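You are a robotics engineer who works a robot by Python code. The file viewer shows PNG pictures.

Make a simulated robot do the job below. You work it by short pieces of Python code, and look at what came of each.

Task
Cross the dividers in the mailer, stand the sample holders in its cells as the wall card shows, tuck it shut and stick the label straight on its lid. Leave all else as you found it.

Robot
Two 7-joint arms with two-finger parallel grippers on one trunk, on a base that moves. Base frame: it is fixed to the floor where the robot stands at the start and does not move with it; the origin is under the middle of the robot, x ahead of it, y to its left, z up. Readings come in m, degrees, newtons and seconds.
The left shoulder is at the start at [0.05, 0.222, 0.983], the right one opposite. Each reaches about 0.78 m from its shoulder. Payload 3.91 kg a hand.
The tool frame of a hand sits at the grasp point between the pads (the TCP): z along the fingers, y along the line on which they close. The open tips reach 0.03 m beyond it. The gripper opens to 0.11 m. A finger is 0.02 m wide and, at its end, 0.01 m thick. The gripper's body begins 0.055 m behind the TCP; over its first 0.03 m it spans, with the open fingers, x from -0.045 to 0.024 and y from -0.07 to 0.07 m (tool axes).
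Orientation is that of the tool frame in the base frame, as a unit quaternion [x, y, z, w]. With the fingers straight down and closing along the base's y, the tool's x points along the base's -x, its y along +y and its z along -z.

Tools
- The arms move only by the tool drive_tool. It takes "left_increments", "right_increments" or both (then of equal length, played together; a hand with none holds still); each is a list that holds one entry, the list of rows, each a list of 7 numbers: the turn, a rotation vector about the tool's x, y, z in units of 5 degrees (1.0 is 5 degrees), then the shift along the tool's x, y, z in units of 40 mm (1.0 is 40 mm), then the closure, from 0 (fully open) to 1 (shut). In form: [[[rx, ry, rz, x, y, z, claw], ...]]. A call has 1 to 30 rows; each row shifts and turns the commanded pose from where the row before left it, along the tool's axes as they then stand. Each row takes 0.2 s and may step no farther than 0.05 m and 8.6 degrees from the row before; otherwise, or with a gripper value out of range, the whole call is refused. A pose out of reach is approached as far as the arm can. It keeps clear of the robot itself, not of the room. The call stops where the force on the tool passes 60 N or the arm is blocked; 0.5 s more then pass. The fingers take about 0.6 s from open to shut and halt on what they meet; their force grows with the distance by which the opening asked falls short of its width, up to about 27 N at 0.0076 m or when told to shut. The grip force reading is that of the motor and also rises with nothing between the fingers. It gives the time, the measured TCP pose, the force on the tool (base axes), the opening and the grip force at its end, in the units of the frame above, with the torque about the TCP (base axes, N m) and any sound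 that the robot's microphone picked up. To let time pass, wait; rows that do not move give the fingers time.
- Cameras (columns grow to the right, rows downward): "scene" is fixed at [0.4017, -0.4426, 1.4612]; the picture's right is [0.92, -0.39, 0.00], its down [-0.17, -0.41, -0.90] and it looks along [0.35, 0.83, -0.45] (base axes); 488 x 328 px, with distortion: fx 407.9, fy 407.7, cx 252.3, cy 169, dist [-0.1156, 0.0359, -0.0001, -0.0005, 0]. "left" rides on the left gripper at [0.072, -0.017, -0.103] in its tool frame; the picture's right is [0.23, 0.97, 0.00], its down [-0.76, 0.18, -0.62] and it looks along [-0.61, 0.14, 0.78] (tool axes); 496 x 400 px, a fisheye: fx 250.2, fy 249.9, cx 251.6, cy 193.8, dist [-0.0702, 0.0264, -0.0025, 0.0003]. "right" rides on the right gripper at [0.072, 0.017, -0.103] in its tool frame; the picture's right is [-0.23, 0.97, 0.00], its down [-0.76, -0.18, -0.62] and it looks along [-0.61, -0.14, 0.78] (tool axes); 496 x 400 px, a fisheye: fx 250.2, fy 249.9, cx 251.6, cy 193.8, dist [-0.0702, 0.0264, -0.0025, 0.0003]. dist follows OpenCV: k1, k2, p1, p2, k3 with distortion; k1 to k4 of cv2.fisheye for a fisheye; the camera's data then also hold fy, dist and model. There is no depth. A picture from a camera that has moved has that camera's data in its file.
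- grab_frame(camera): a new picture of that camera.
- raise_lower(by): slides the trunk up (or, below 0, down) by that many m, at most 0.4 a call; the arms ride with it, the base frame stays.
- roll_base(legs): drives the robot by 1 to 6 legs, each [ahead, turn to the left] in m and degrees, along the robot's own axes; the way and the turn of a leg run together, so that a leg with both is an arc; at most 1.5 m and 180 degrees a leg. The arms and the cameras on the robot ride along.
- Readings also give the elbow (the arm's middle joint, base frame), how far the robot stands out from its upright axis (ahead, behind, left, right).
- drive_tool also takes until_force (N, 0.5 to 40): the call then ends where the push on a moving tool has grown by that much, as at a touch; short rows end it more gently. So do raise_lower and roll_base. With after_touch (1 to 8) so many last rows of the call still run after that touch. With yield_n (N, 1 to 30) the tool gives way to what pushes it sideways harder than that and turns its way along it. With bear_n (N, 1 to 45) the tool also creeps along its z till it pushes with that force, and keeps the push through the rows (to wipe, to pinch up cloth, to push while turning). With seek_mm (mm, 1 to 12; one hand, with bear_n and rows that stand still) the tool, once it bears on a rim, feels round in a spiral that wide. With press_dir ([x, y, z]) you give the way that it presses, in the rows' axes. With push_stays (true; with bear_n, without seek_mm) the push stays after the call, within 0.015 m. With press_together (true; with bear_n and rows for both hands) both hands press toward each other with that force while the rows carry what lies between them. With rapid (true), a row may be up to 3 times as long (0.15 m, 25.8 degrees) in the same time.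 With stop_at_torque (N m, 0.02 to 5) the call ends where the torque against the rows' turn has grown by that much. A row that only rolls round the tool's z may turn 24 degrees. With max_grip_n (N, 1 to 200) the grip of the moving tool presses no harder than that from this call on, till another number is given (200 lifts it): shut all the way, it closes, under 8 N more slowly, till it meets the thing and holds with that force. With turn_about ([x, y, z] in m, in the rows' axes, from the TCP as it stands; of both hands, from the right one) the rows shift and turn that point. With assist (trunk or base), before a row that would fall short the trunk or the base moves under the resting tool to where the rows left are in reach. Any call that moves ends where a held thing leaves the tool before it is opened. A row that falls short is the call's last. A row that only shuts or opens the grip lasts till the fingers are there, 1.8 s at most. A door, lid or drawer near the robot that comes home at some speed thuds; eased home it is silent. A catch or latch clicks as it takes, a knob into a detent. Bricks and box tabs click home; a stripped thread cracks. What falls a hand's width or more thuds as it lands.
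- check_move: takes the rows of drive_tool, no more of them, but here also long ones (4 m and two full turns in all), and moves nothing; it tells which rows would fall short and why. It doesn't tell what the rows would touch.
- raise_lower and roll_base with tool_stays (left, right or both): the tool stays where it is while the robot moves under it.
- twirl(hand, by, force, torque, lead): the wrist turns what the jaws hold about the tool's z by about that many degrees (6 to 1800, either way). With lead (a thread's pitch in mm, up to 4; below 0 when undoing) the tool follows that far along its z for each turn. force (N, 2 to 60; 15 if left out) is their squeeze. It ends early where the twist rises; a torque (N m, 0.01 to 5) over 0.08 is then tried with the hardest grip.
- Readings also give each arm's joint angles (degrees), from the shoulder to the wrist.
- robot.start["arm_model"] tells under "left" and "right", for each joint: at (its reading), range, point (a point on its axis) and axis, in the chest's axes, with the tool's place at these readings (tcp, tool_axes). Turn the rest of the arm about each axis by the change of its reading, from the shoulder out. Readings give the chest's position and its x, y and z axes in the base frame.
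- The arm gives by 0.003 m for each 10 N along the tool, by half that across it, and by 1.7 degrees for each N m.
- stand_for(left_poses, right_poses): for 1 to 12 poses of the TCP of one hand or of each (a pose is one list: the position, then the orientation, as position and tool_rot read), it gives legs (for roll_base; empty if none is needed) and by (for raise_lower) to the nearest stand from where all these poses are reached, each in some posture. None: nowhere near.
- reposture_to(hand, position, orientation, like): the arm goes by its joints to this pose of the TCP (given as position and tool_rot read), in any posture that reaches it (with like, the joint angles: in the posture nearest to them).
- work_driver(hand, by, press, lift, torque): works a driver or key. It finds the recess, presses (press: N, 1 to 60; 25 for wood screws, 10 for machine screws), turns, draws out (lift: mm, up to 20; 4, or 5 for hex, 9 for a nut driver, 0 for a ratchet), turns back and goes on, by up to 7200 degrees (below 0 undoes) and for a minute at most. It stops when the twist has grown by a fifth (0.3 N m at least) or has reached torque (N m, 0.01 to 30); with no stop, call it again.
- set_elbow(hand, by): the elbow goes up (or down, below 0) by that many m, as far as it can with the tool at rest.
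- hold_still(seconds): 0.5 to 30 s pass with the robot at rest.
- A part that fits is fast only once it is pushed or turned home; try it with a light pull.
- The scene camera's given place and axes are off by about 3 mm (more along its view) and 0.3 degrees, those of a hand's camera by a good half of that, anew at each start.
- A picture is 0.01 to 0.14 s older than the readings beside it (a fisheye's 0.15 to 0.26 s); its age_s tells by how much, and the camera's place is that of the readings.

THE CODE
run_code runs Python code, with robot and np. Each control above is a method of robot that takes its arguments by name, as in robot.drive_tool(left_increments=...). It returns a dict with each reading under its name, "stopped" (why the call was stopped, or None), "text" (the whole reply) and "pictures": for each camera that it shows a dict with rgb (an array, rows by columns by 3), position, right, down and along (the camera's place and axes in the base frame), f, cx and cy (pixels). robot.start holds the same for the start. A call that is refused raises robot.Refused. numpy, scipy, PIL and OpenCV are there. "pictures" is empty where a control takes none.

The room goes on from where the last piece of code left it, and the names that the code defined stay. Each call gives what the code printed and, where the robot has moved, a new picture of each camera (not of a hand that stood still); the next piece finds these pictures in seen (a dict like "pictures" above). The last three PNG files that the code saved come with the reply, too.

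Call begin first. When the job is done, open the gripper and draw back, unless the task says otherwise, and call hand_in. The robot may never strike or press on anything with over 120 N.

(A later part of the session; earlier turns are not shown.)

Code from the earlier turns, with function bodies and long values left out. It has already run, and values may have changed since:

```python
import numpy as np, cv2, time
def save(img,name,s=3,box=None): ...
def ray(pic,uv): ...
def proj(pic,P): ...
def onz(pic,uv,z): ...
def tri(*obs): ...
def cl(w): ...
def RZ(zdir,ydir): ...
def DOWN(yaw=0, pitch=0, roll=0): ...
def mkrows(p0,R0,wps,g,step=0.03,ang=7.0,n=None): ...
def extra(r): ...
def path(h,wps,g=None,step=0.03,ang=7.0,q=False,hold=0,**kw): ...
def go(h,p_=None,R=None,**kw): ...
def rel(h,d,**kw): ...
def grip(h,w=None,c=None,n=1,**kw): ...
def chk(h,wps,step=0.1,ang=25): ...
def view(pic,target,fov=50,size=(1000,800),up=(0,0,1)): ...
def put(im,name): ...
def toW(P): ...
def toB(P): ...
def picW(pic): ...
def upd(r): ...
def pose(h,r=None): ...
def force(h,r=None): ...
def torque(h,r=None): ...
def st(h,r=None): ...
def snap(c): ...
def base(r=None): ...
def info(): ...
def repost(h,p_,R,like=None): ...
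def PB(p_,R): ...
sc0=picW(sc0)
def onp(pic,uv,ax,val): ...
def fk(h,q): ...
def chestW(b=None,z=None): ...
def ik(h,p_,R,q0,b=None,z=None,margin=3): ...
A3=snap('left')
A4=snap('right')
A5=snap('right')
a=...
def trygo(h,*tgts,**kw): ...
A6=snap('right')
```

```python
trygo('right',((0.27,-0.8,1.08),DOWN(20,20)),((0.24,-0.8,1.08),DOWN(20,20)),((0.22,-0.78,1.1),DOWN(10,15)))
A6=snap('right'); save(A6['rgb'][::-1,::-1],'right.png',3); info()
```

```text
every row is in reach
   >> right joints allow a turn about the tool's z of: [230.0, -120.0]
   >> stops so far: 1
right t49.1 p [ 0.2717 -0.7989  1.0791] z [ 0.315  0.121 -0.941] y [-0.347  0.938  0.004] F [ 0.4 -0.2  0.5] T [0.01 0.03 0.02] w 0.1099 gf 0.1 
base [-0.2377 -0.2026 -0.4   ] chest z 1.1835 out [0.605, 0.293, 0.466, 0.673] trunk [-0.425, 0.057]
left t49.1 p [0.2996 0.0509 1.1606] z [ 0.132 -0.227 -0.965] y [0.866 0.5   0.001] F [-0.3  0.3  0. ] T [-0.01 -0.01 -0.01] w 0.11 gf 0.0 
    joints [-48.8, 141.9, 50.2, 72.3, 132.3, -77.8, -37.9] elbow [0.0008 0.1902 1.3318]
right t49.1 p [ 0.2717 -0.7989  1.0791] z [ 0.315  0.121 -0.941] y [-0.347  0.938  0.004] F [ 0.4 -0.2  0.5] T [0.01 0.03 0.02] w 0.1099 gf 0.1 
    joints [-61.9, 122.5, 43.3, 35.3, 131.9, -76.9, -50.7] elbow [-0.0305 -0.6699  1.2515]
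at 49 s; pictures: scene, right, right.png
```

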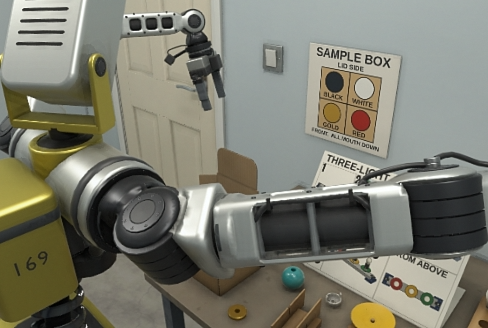

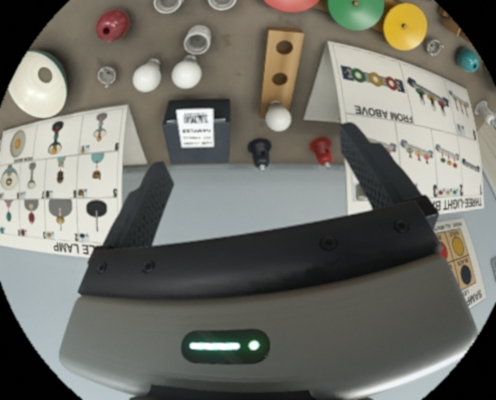

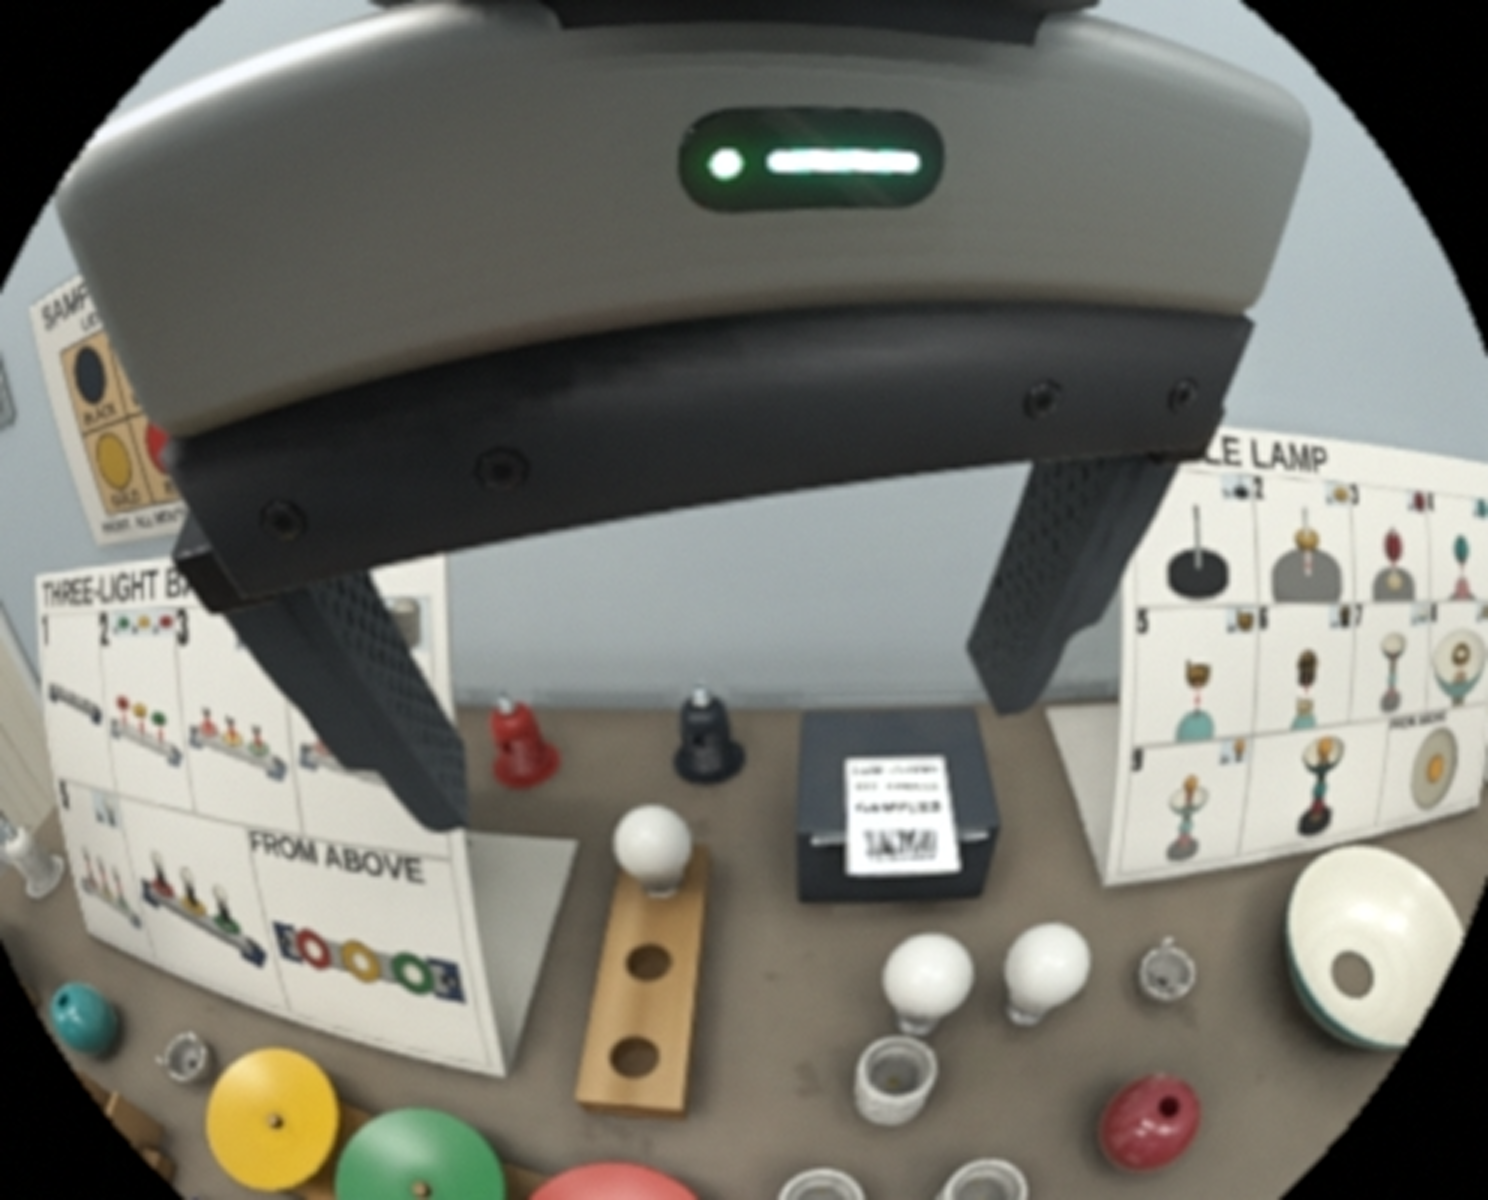

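```python
def crop(pic,box,s=6,name='crop.png',pts=None,lines=None,grid=10):
    im=cv2.resize(pic['rgb'][box[1]:box[3],box[0]:box[2]],None,fx=s,fy=s,interpolation=cv2.INTER_CUBIC).copy()
    T=lambda uv:(int(round((uv[0]-box[0]+.5)*s-.5)),int(round((uv[1]-box[1]+.5)*s-.5)))
    if grid:
        for x in range(-(-box[0]//grid)*grid,box[2],grid):
            a=T((x,0))[0]; cv2.line(im,(a,0),(a,8),(255,255,0),1); 
            if x%(2*grid)==0: cv2.putText(im,str(x),(a-12,20),0,0.4,(255,255,0),1)
        for y in range(-(-box[1]//grid)*grid,box[3],grid):
            a=T((0,y))[1]; cv2.line(im,(0,a),(8,a),(255,255,0),1)
            if y%(2*grid)==0: cv2.putText(im,str(y),(10,a+4),0,0.4,(255,255,0),1)
    for P in (pts if pts is not None else []):
        cv2.circle(im,T(proj(pic,P)),3,(0,255,0),1)
    for L in (lines or []):
        L=np.array(L,float); PP=np.concatenate([np.linspace(L[i],L[i+1],12) for i in range(len(L)-1)])
        cv2.polylines(im,[np.array([T(u) for u in proj(pic,PP)],np.int32)],False,(0,255,0),1)
    if name: put(im,name)
    return im
def U(x,y,s=3): return (495-((x+.5)/s-.5),399-((y+.5)/s-.5))   # from rotated, enlarged picture
print('card TR',tri((A4,U(796,702)),(A6,U(443,553)),(A5,U(157,1100))))
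print('card BR',tri((A4,U(813,1168)),(A6,U(505,1075))))
print('card TL',tri((A4,U(83,729)),(A6,U(37,576)),(sc0,(325,150.5))))
print('card BL',tri((A4,U(232,1112)),(A3,U(942,884)),(sc0,(286.5,255))))
print('foot R',onz(A6,U(577,842),0.747),'foot L',onz(A3,U(759,769),0.747))
print('black top',tri((A4,U(889,763)),(A5,U(353,1052)),(A6,U(700,692))))
print('black base',tri((A4,U(882,812)),(A5,U(396,1098)),(A6,U(709,757))))
print('red top',onz(A6,U(503,703),0.815),'base',onz(A6,U(526,762),0.748))
print('bulb',tri((A4,U(906,927)),(A5,U(482,1197)),(A6,U(652,843))))
print('bulb2',tri((A4,U(1158,997)),(A5,U(770,1090)),(A6,U(927,976))))
print('bulb3',tri((A4,U(1232,970)),(A5,U(823,1015)),(A6,U(1047,963))))
for n,a,b,c in (('lab BL',(1053,816),(530,1016),(846,758)),('lab BR',(1123,805),(592,960),(944,757)),('lab FR',(1165,908),(702,1018),(959,870)),('lab FL',(1090,927),(641,1087),(847,874))):
    print(n,tri((A4,U(*a)),(A5,U(*b)),(A6,U(*c))))
print('blk back L',tri((A4,U(997,774)),(A5,U(455,1011)),(A6,U(805,712))),'back R',tri((A4,U(1130,755)),(A5,U(565,908)),(A6,U(975,708))))
print('blk front L bottom',tri((A4,U(1011,942)),(A5,U(600,1135)),(A6,U(799,900))))
print('card2 BL',tri((A4,U(1233,886)),(A5,U(764,941)),(A6,U(1107,885))),'TL',tri((A4,U(1264,508)),(A5,U(543,604))))
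print('wall',onz(A6,[U(600,705),U(760,705)],0.745),onz(A3,U(447,805),0.745))
print('gold top',tri((A3,U(739,815)),(sc0,(291.3,202))),'white top',tri((A3,U(816,936)),(A4,U(86,1003))))
```

```text
card TR (array([ 0.4487, -0.6388,  1.0221]), [10.2, 16.1, 5.9])
card BR (array([ 0.3019, -0.6409,  0.7598]), [7.7, 7.7])
card TL (array([ 0.4291, -0.2396,  1.0329]), [16.5, 17.8, 1.6])
card BL (array([ 0.3043, -0.2272,  0.7642]), [4.4, 1.7, 3.5])
foot R [ 0.4921 -0.6267  0.747 ] foot L [ 0.498  -0.2345  0.747 ]
black top (array([ 0.5708, -0.7214,  0.8416]), [5.5, 6.2, 11.3])
black base (array([ 0.5704, -0.7219,  0.7805]), [8.0, 4.8, 11.6])
red top [ 0.5658 -0.5577  0.815 ] base [ 0.5706 -0.5575  0.748 ]
bulb (array([ 0.4449, -0.711 ,  0.8241]), [6.3, 2.7, 8.8])
bulb2 (array([ 0.3569, -0.8656,  0.8244]), [3.3, 2.3, 4.2])
bulb3 (array([ 0.3565, -0.9259,  0.829 ]), [2.5, 2.3, 2.1])
lab BL (array([ 0.4954, -0.8214,  0.8508]), [6.3, 3.2, 8.5])
lab BR (array([ 0.4949, -0.8794,  0.8496]), [5.1, 3.1, 6.3])
lab FR (array([ 0.4111, -0.8817,  0.8445]), [3.1, 2.4, 4.6])
lab FL (array([ 0.4117, -0.8234,  0.8431]), [4.2, 2.3, 6.3])
blk back L (array([ 0.5411, -0.7941,  0.8475]), [6.8, 3.1, 8.4]) back R (array([ 0.5376, -0.9031,  0.8525]), [4.2, 3.0, 6.4])
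blk front L bottom (array([ 0.4436, -0.7961,  0.7746]), [5.9, 3.7, 7.7])
card2 BL (array([ 0.4384, -0.9897,  0.786 ]), [3.1, 1.9, 4.5]) TL (array([ 0.5801, -0.9895,  1.037 ]), [1.3, 1.3])
wall [[ 0.6531 -0.5993  0.745 ]
 [ 0.6606 -0.7414  0.745 ]] [ 0.6521 -0.0043  0.745 ]
gold top (array([ 0.4368, -0.1322,  0.8299]), [1.3, 1.3]) white top (array([ 0.3388, -0.0921,  0.8294]), [4.3, 4.3])
at 49 s; pictures: none, as the robot has not moved
```

```python
r=upd(robot.hold_still(seconds=0.6)); A7=snap('right')
def flow(a,b):
    ga=cv2.cvtColor(a['rgb'],cv2.COLOR_RGB2GRAY); gb=cv2.cvtColor(b['rgb'],cv2.COLOR_RGB2GRAY)
    pts=cv2.goodFeaturesToTrack(ga[:200],60,0.02,10); n,s_,e=cv2.calcOpticalFlowPyrLK(ga,gb,pts,None)
    return np.median((n-pts)[s_[:,0]==1].reshape(-1,2),axis=0)
print(flow(A6,A7)); 
for A in (A4,A5,A6,A7): print(A['position'],A['along'],A['right'],A['age_s'])
P,R=pose('right'); print(P+R.apply([0.072,0.017,-0.103]),R.apply([-0.61,-0.14,0.78]))
print(proj(A7,[P+R.apply([x,y,0.03]) for x in (-0.01,0.01) for y in (-0.055,0.055)]))
```

```text
[-4.4483  2.3848]
[ 0.2323 -0.6193  1.2427] [ 0.7991 -0.0012 -0.6011] [0.0477 0.997  0.0614] 0.204
[ 0.2345 -0.7116  1.2233] [ 0.5229 -0.7279 -0.4435] [0.8359 0.5397 0.0998] 0.193
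[ 0.1673 -0.8183  1.1515] [ 0.8307  0.1594 -0.5333] [-0.1386  0.9872  0.0791] 0.182
[ 0.168  -0.8185  1.1509] [ 0.832   0.1549 -0.5326] [-0.1332  0.988   0.0792] 0.184
[ 0.1693 -0.8182  1.1523] [ 0.8337  0.156  -0.5298]
[[176.2554 185.5672]
 [339.5213 153.8696]
 [164.7525 161.4846]
 [337.7936 125.55  ]]
at 50 s; pictures: scene
```

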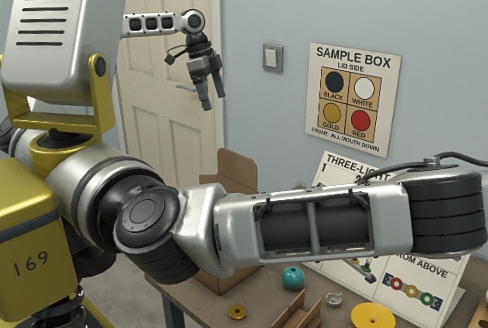

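```python
def look(*cs):
    upd(robot.hold_still(seconds=0.5)); o=[snap(c) for c in cs]; return o[0] if len(o)==1 else o
def extra(r):
    known=('t:','left_','right_','trunk travel','robot x','stands out','chest ','stops so far','left joints allow','right joints allow')
    for l in r['text'].split('\n'):
        if l.strip() and not l.startswith(known): print('   >>',l)
def show(pic,name): save(pic['rgb'][::-1,::-1],name,3)
B1=A7; show(B1,'a.png')
trygo('right',((0.33,-0.66,1.12),DOWN(-10,15)))
B2,B3=look('right','left'); show(B2,'b.png'); show(B3,'c.png')
```

```text
every row is in reach
right t51.4 p [ 0.3302 -0.6599  1.1187] z [ 0.26  -0.043 -0.965] y [0.168 0.986 0.002] F [ 0.3 -0.6 -0.4] T [ 0.07  0.   -0.01] w 0.1099 gf 0.2
at 52 s; pictures: scene, right, a.png, b.png, c.png
```

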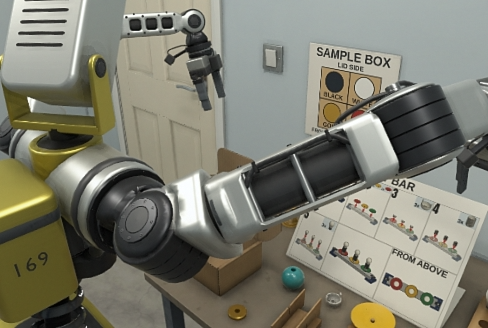

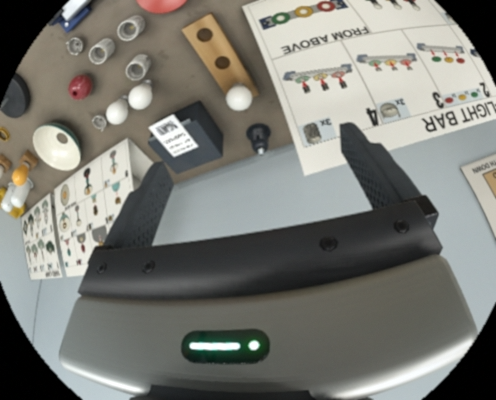

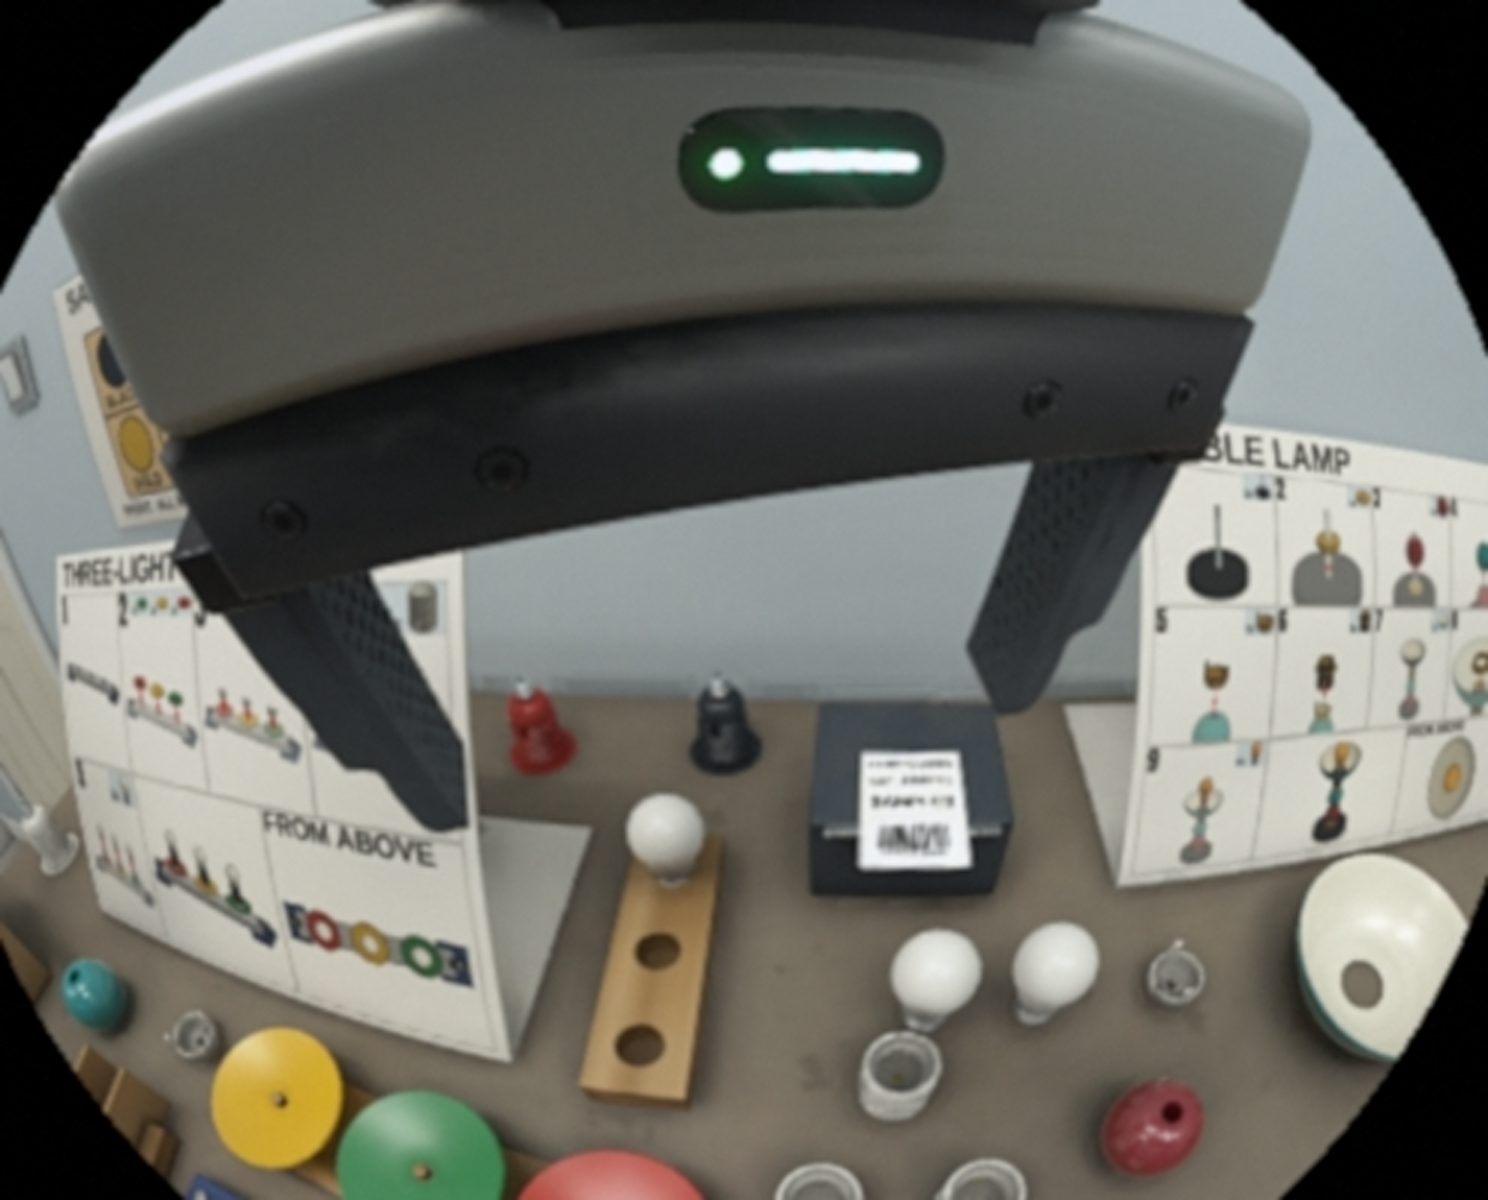

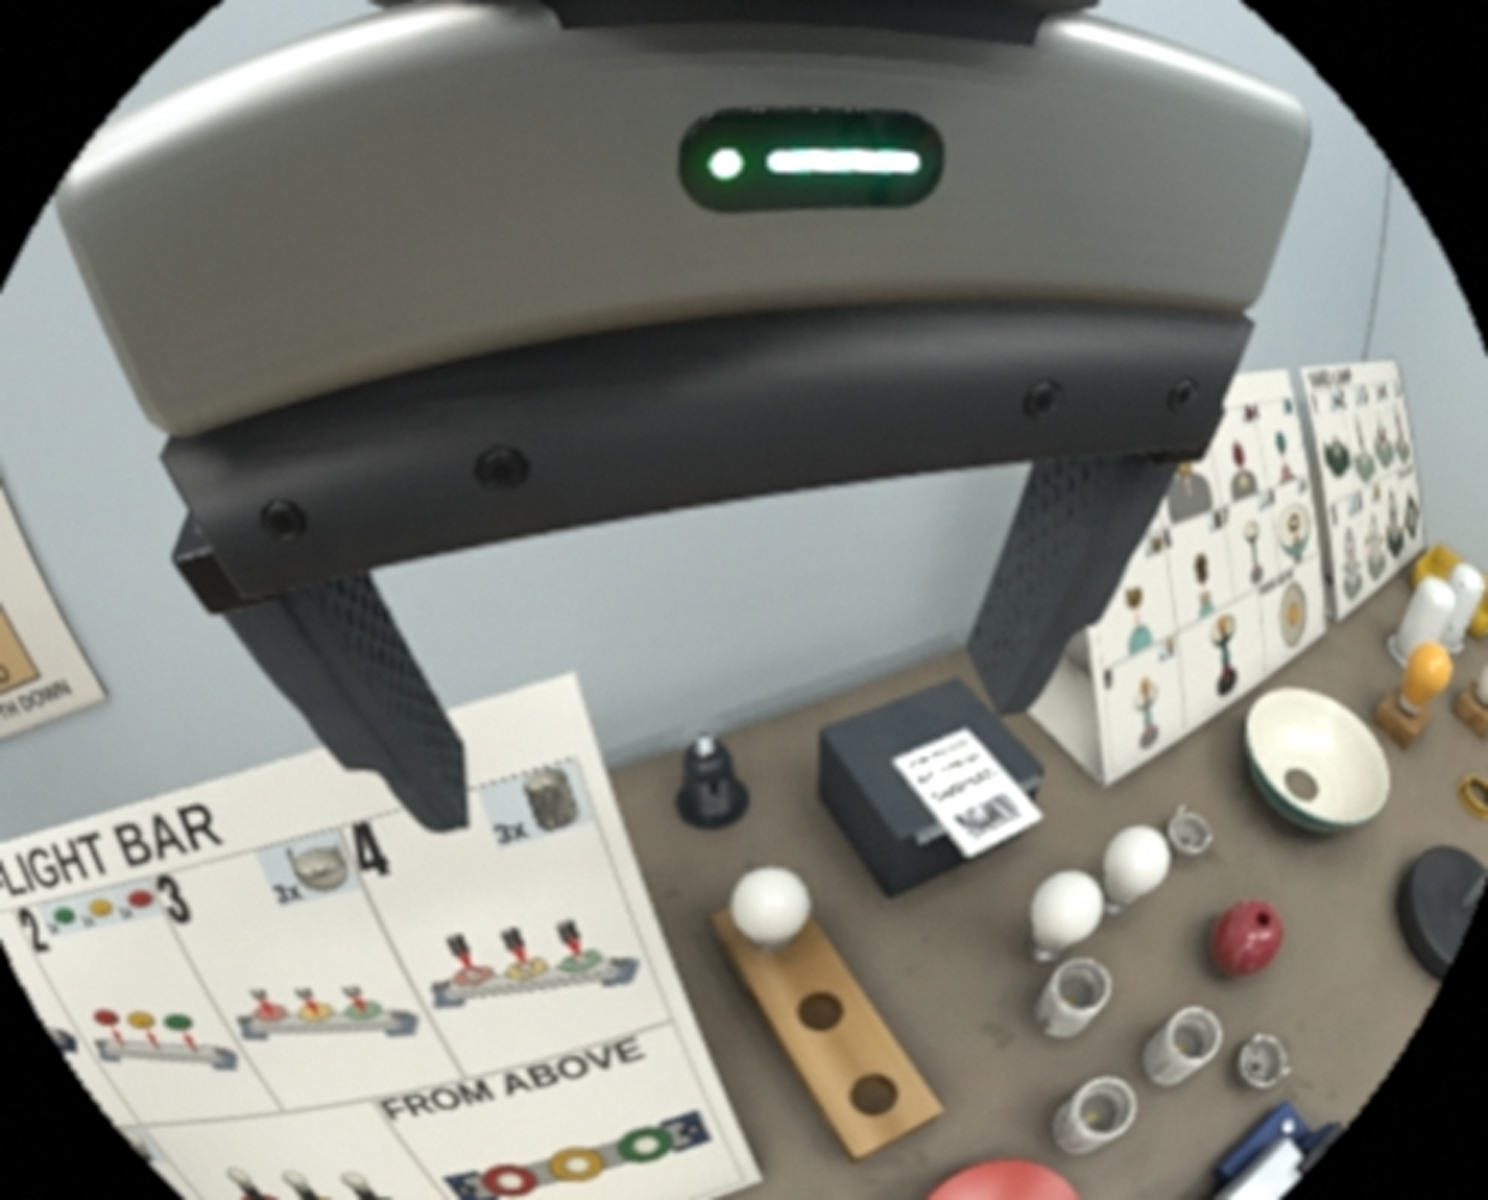

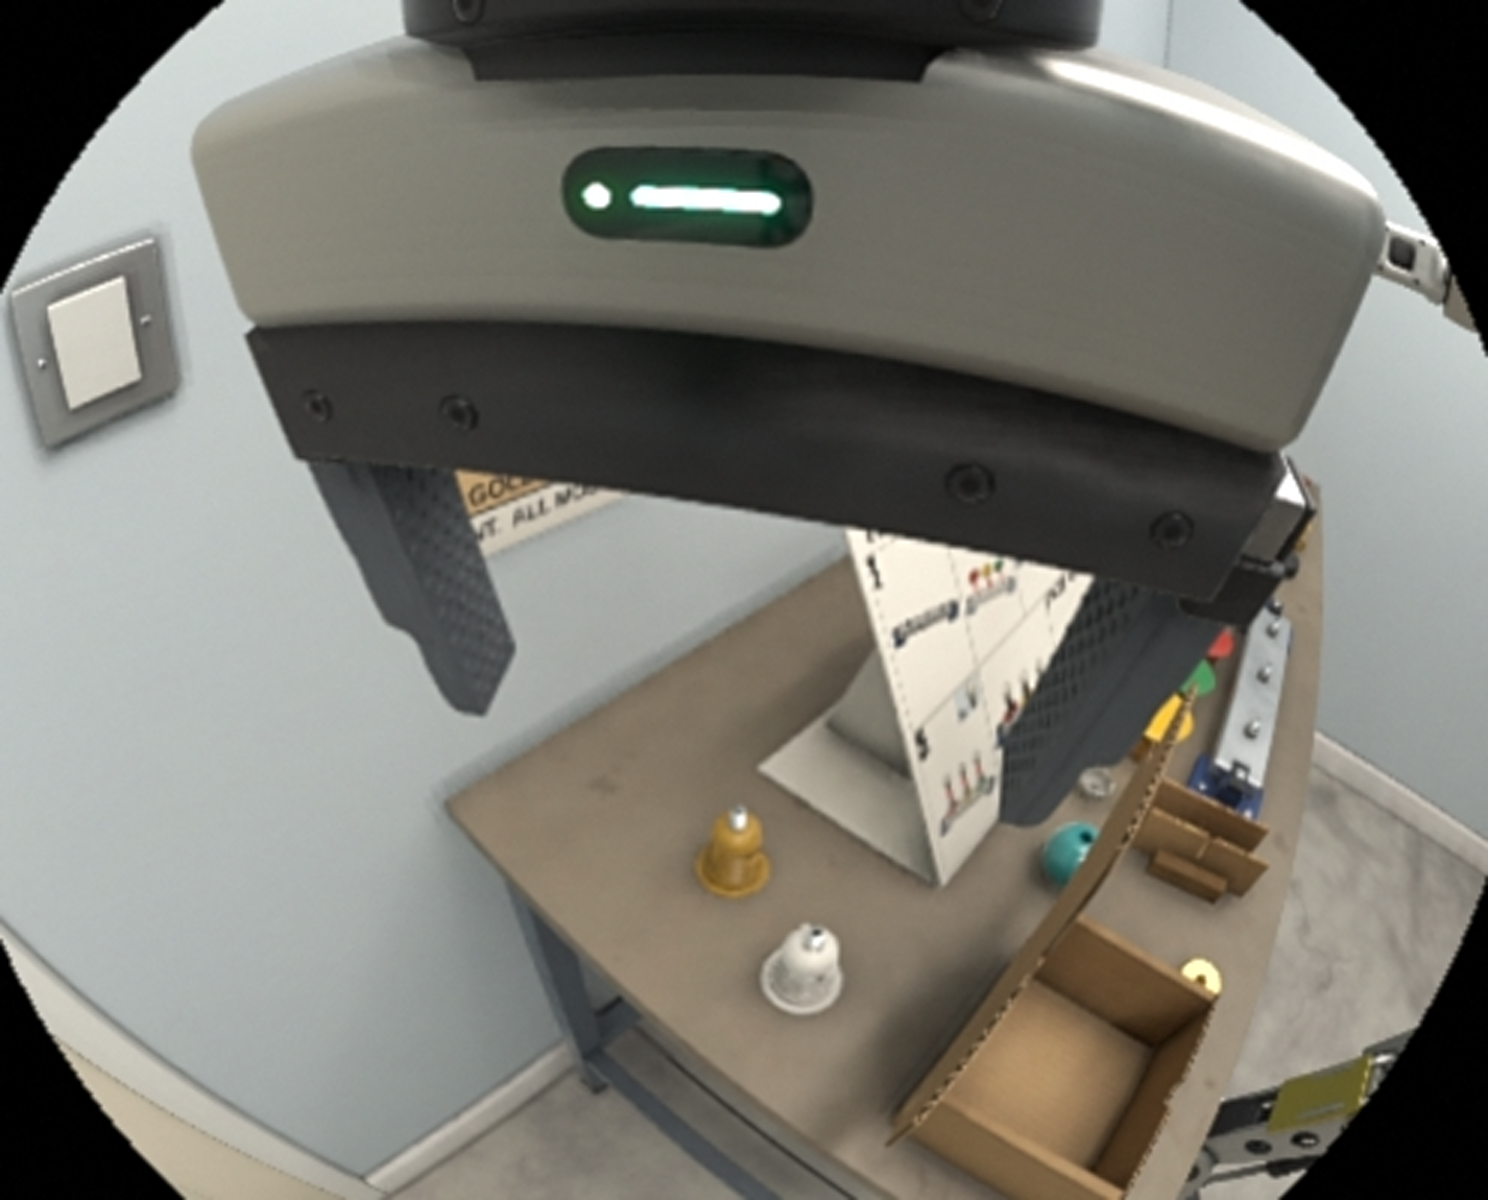

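```python
def T2(n,*a):
    X,e=tri(*[(a[i],U(*a[i+1])) for i in range(0,len(a),2)]); print(n,X,e); return X
T2('black top',B1,(717,682),B2,(705,742)); T2('black base',B1,(726,745),B2,(713,798))
T2('bulb',B1,(665,831),B2,(771,905)); T2('bulb2',B1,(935,972),B2,(1066,909)); T2('bulb3',B1,(1056,963),B2,(1136,862))
T2('labBL',B1,(862,752),B2,(893,759)); T2('labBR',B1,(959,752),B2,(966,728)); T2('labFR',B1,(972,866),B2,(1041,817)); T2('labFL',B1,(860,867),B2,(968,856))
T2('blkBL',B1,(819,704),B2,(820,733)); T2('blkBR',B1,(992,703),B2,(958,680)); T2('blkFLb',B1,(811,892),B2,(893,893))
T2('cardBR',B1,(511,1062),B2,(762,1182)); T2('card2BL',B1,(1119,885),B2,(1105,785)); T2('woodFR',B1,(691,1101),B2,(942,1110))
print(tri((B1,U(56,556)),(sc0,(325,150.5))),tri((B3,U(942,884)),(sc0,(286.5,255))))
trygo('right',((0.06,-0.42,1.0),DOWN(0,0)))
trygo('left',((0.1,0.05,1.16),DOWN(-45,0)))
trygo('left',((0.02,-0.12,1.02),DOWN(0,5)))
C1,C2=look('right','left'); show(C1,'a.png'); show(C2,'b.png')
```

```text
black top [ 0.5838 -0.726   0.8285] [0.8, 0.8]
black base [ 0.5846 -0.7269  0.7665] [1.2, 1.2]
bulb [ 0.4489 -0.7142  0.8198] [0.7, 0.7]
bulb2 [ 0.358  -0.8684  0.8189] [0.9, 0.9]
bulb3 [ 0.3584 -0.9324  0.8197] [1.4, 1.4]
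labBL [ 0.5057 -0.8284  0.8363] [0.5, 0.5]
labBR [ 0.5062 -0.8892  0.8357] [0.5, 0.5]
labFR [ 0.4181 -0.8895  0.8319] [0.7, 0.7]
labFL [ 0.416  -0.8283  0.8351] [0.4, 0.4]
blkBL [ 0.5537 -0.7992  0.8333] [1.9, 1.9]
blkBR [ 0.5536 -0.9166  0.8341] [2.2, 2.2]
blkFLb [ 0.4458 -0.8007  0.7718] [0.6, 0.6]
cardBR [ 0.3029 -0.6432  0.7645] [1.1, 1.1]
card2BL [ 0.4472 -1.0053  0.765 ] [0.8, 0.8]
woodFR [ 0.2949 -0.7501  0.7743] [0.6, 0.6]
(array([ 0.4463, -0.2294,  1.0262]), [0.4, 0.4]) (array([ 0.3025, -0.2292,  0.7625]), [0.9, 0.9])
every row is in reach
right t55.0 p [ 0.0584 -0.4202  1.0009] z [-0.001 -0.006 -1.   ] y [-0.001  1.    -0.006] F [ 0.1 -0.3  0.1] T [ 0.   -0.04  0.  ] w 0.1099 gf 0.1 
every row is in reach
left t56.8 p [0.0991 0.0496 1.1604] z [ 0.002  0.003 -1.   ] y [0.707 0.707 0.004] F [-0.6  0.1  0.2] T [-0.02  0.01 -0.01] w 0.11 gf 0.1 
left hand would fall short: row 3 (row 3: joint 1, 2 at its end (1 is at the shoulder); short by 0.013 m and 2.0 degrees; another posture of the arm reaches the last pose; with assist the robot looks for a place from which the rows are in reach)
NOT MOVED
at 57 s; pictures: scene, right, left, a.png, b.png
```

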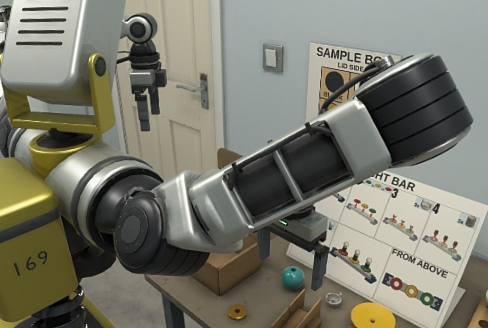

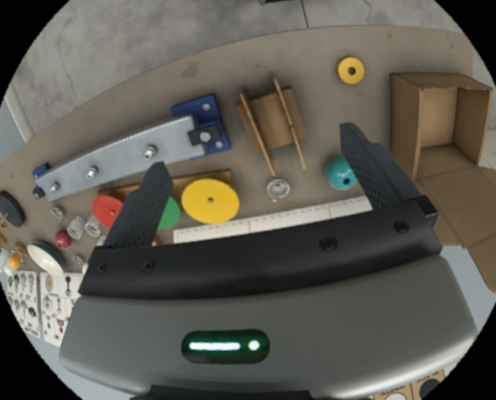

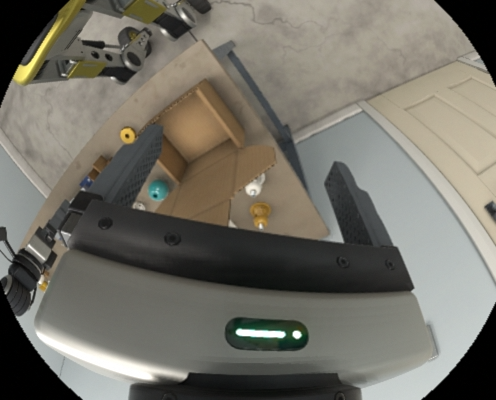

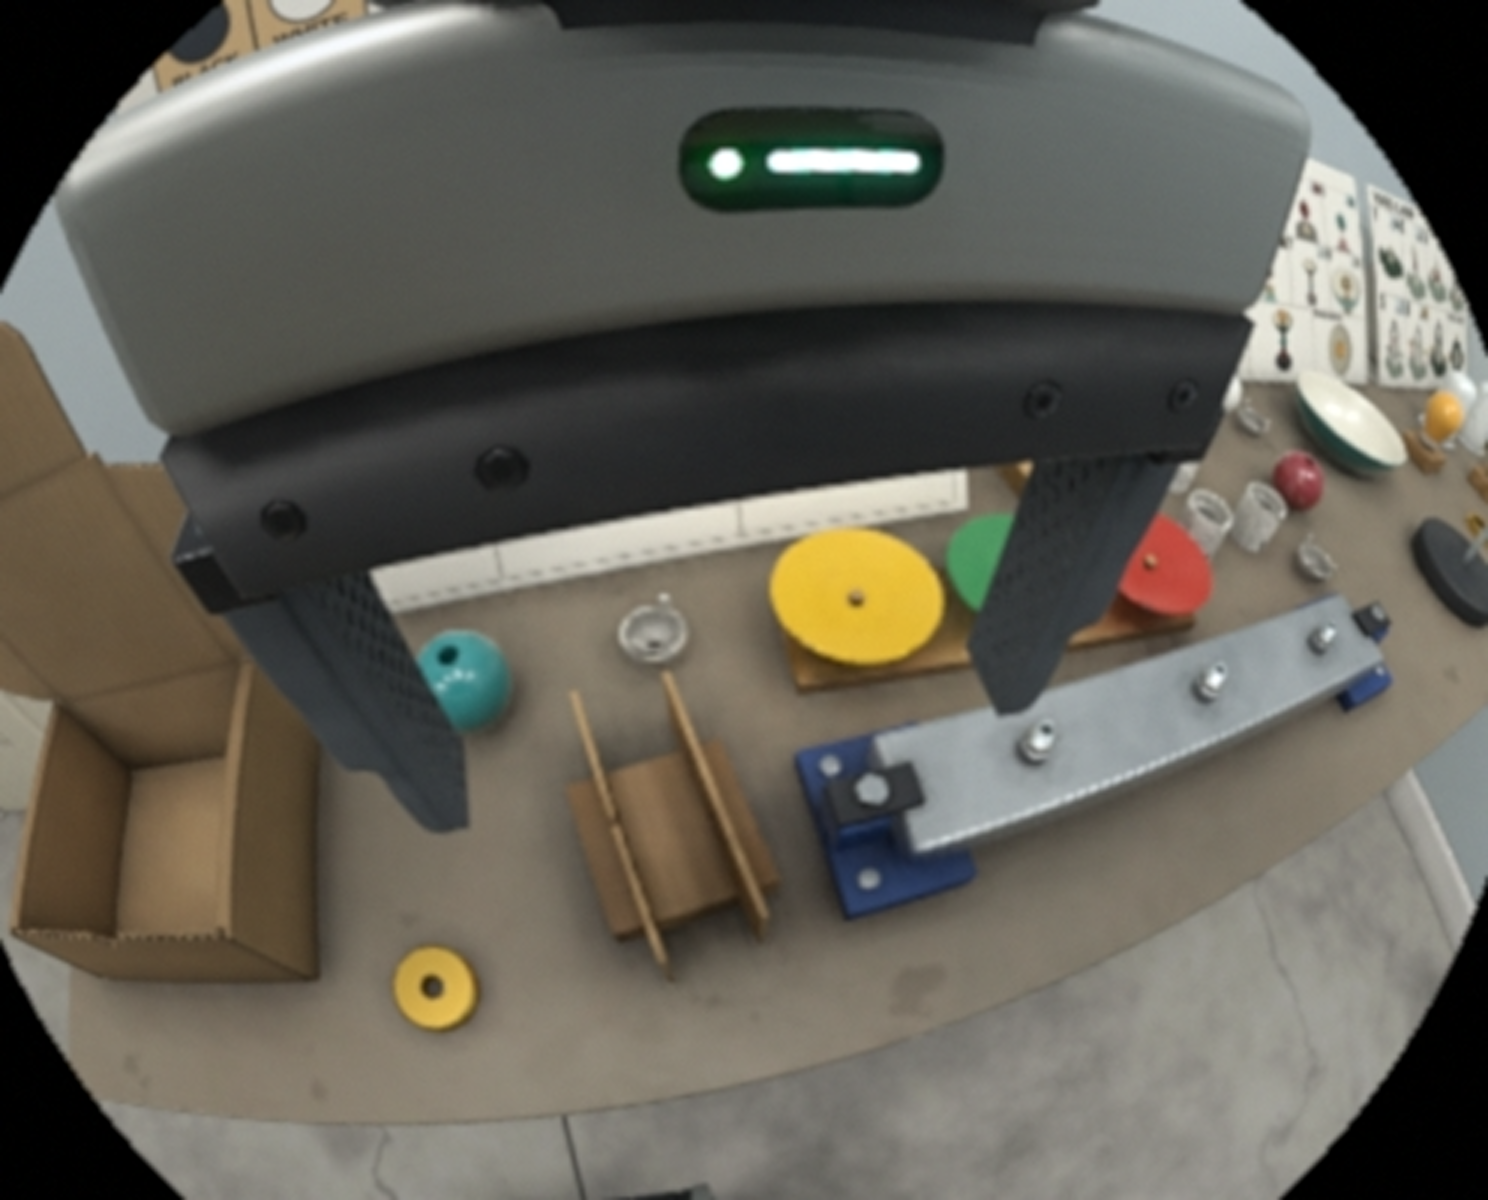

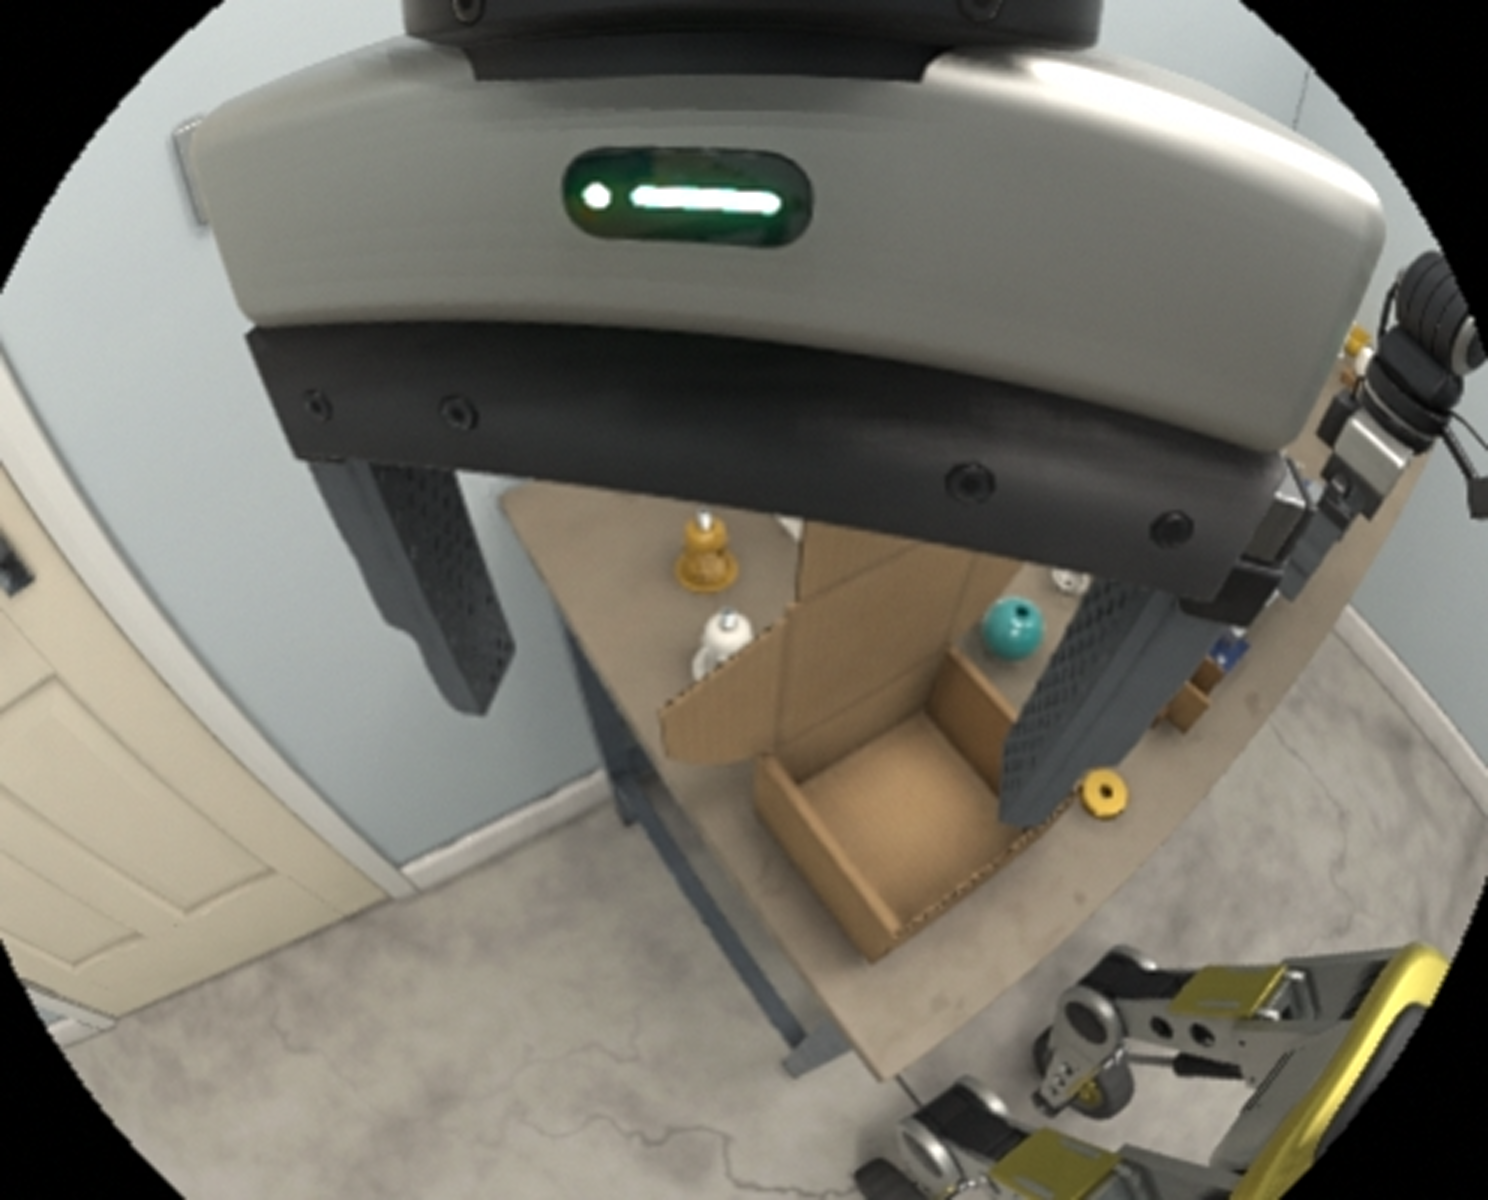

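```python
ZT=0.76
r=upd(robot.roll_base(legs=[[-0.09,0]])); extra(r); print(base())
trygo('left',((0.02,-0.12,1.0),DOWN(0,5)))
trygo('right',((0.1,-0.45,0.98),DOWN(60,15)),((0.08,-0.47,0.98),DOWN(45,15)))
C3,C4=look('right','left'); show(C3,'a.png'); show(C4,'b.png'); info()
```

```text
[-0.3285 -0.201  -0.3   ]
left hand would fall short: row 3 (row 3: joint 1, 2 at its end (1 is at the shoulder); short by 0.019 m and 4.0 degrees; another posture of the arm reaches the last pose; with assist the robot looks for a place from which the rows are in reach)
NOT MOVED
every row is in reach
right t61.2 p [ 0.1003 -0.4499  0.9812] z [ 0.13   0.226 -0.965] y [-0.865  0.501  0.001] F [ 0.3 -0.  -0.4] T [-0.   -0.01 -0.05] w 0.1099 gf 0.0 
base [-0.3289 -0.201  -0.3   ] chest z 1.183 out [0.496, 0.293, 0.522, 0.533] trunk [-0.425, 0.057]
left t61.7 p [0.0103 0.0492 1.1594] z [-0.003 -0.001 -1.   ] y [ 0.707  0.707 -0.002] F [ 1.1 -0.   0.1] T [-0.01 -0.02 -0.01] w 0.11 gf 0.1 
    joints [-19.2, 128.2, 39.5, 118.1, 128.4, -85.4, 1.2] elbow [-0.2019  0.2479  1.3623]
right t61.7 p [ 0.1003 -0.4499  0.9811] z [ 0.129  0.226 -0.966] y [-0.865  0.501  0.002] F [0.6 0.6 0. ] T [-0.03 -0.01 -0.01] w 0.1099 gf 0.2 
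    joints [-51.9, 125.1, 37.5, 111.4, 109.5, -50.6, -19.6] elbow [-0.129  -0.6593  1.2833]
at 62 s; pictures: scene, right, left, a.png, b.png
```

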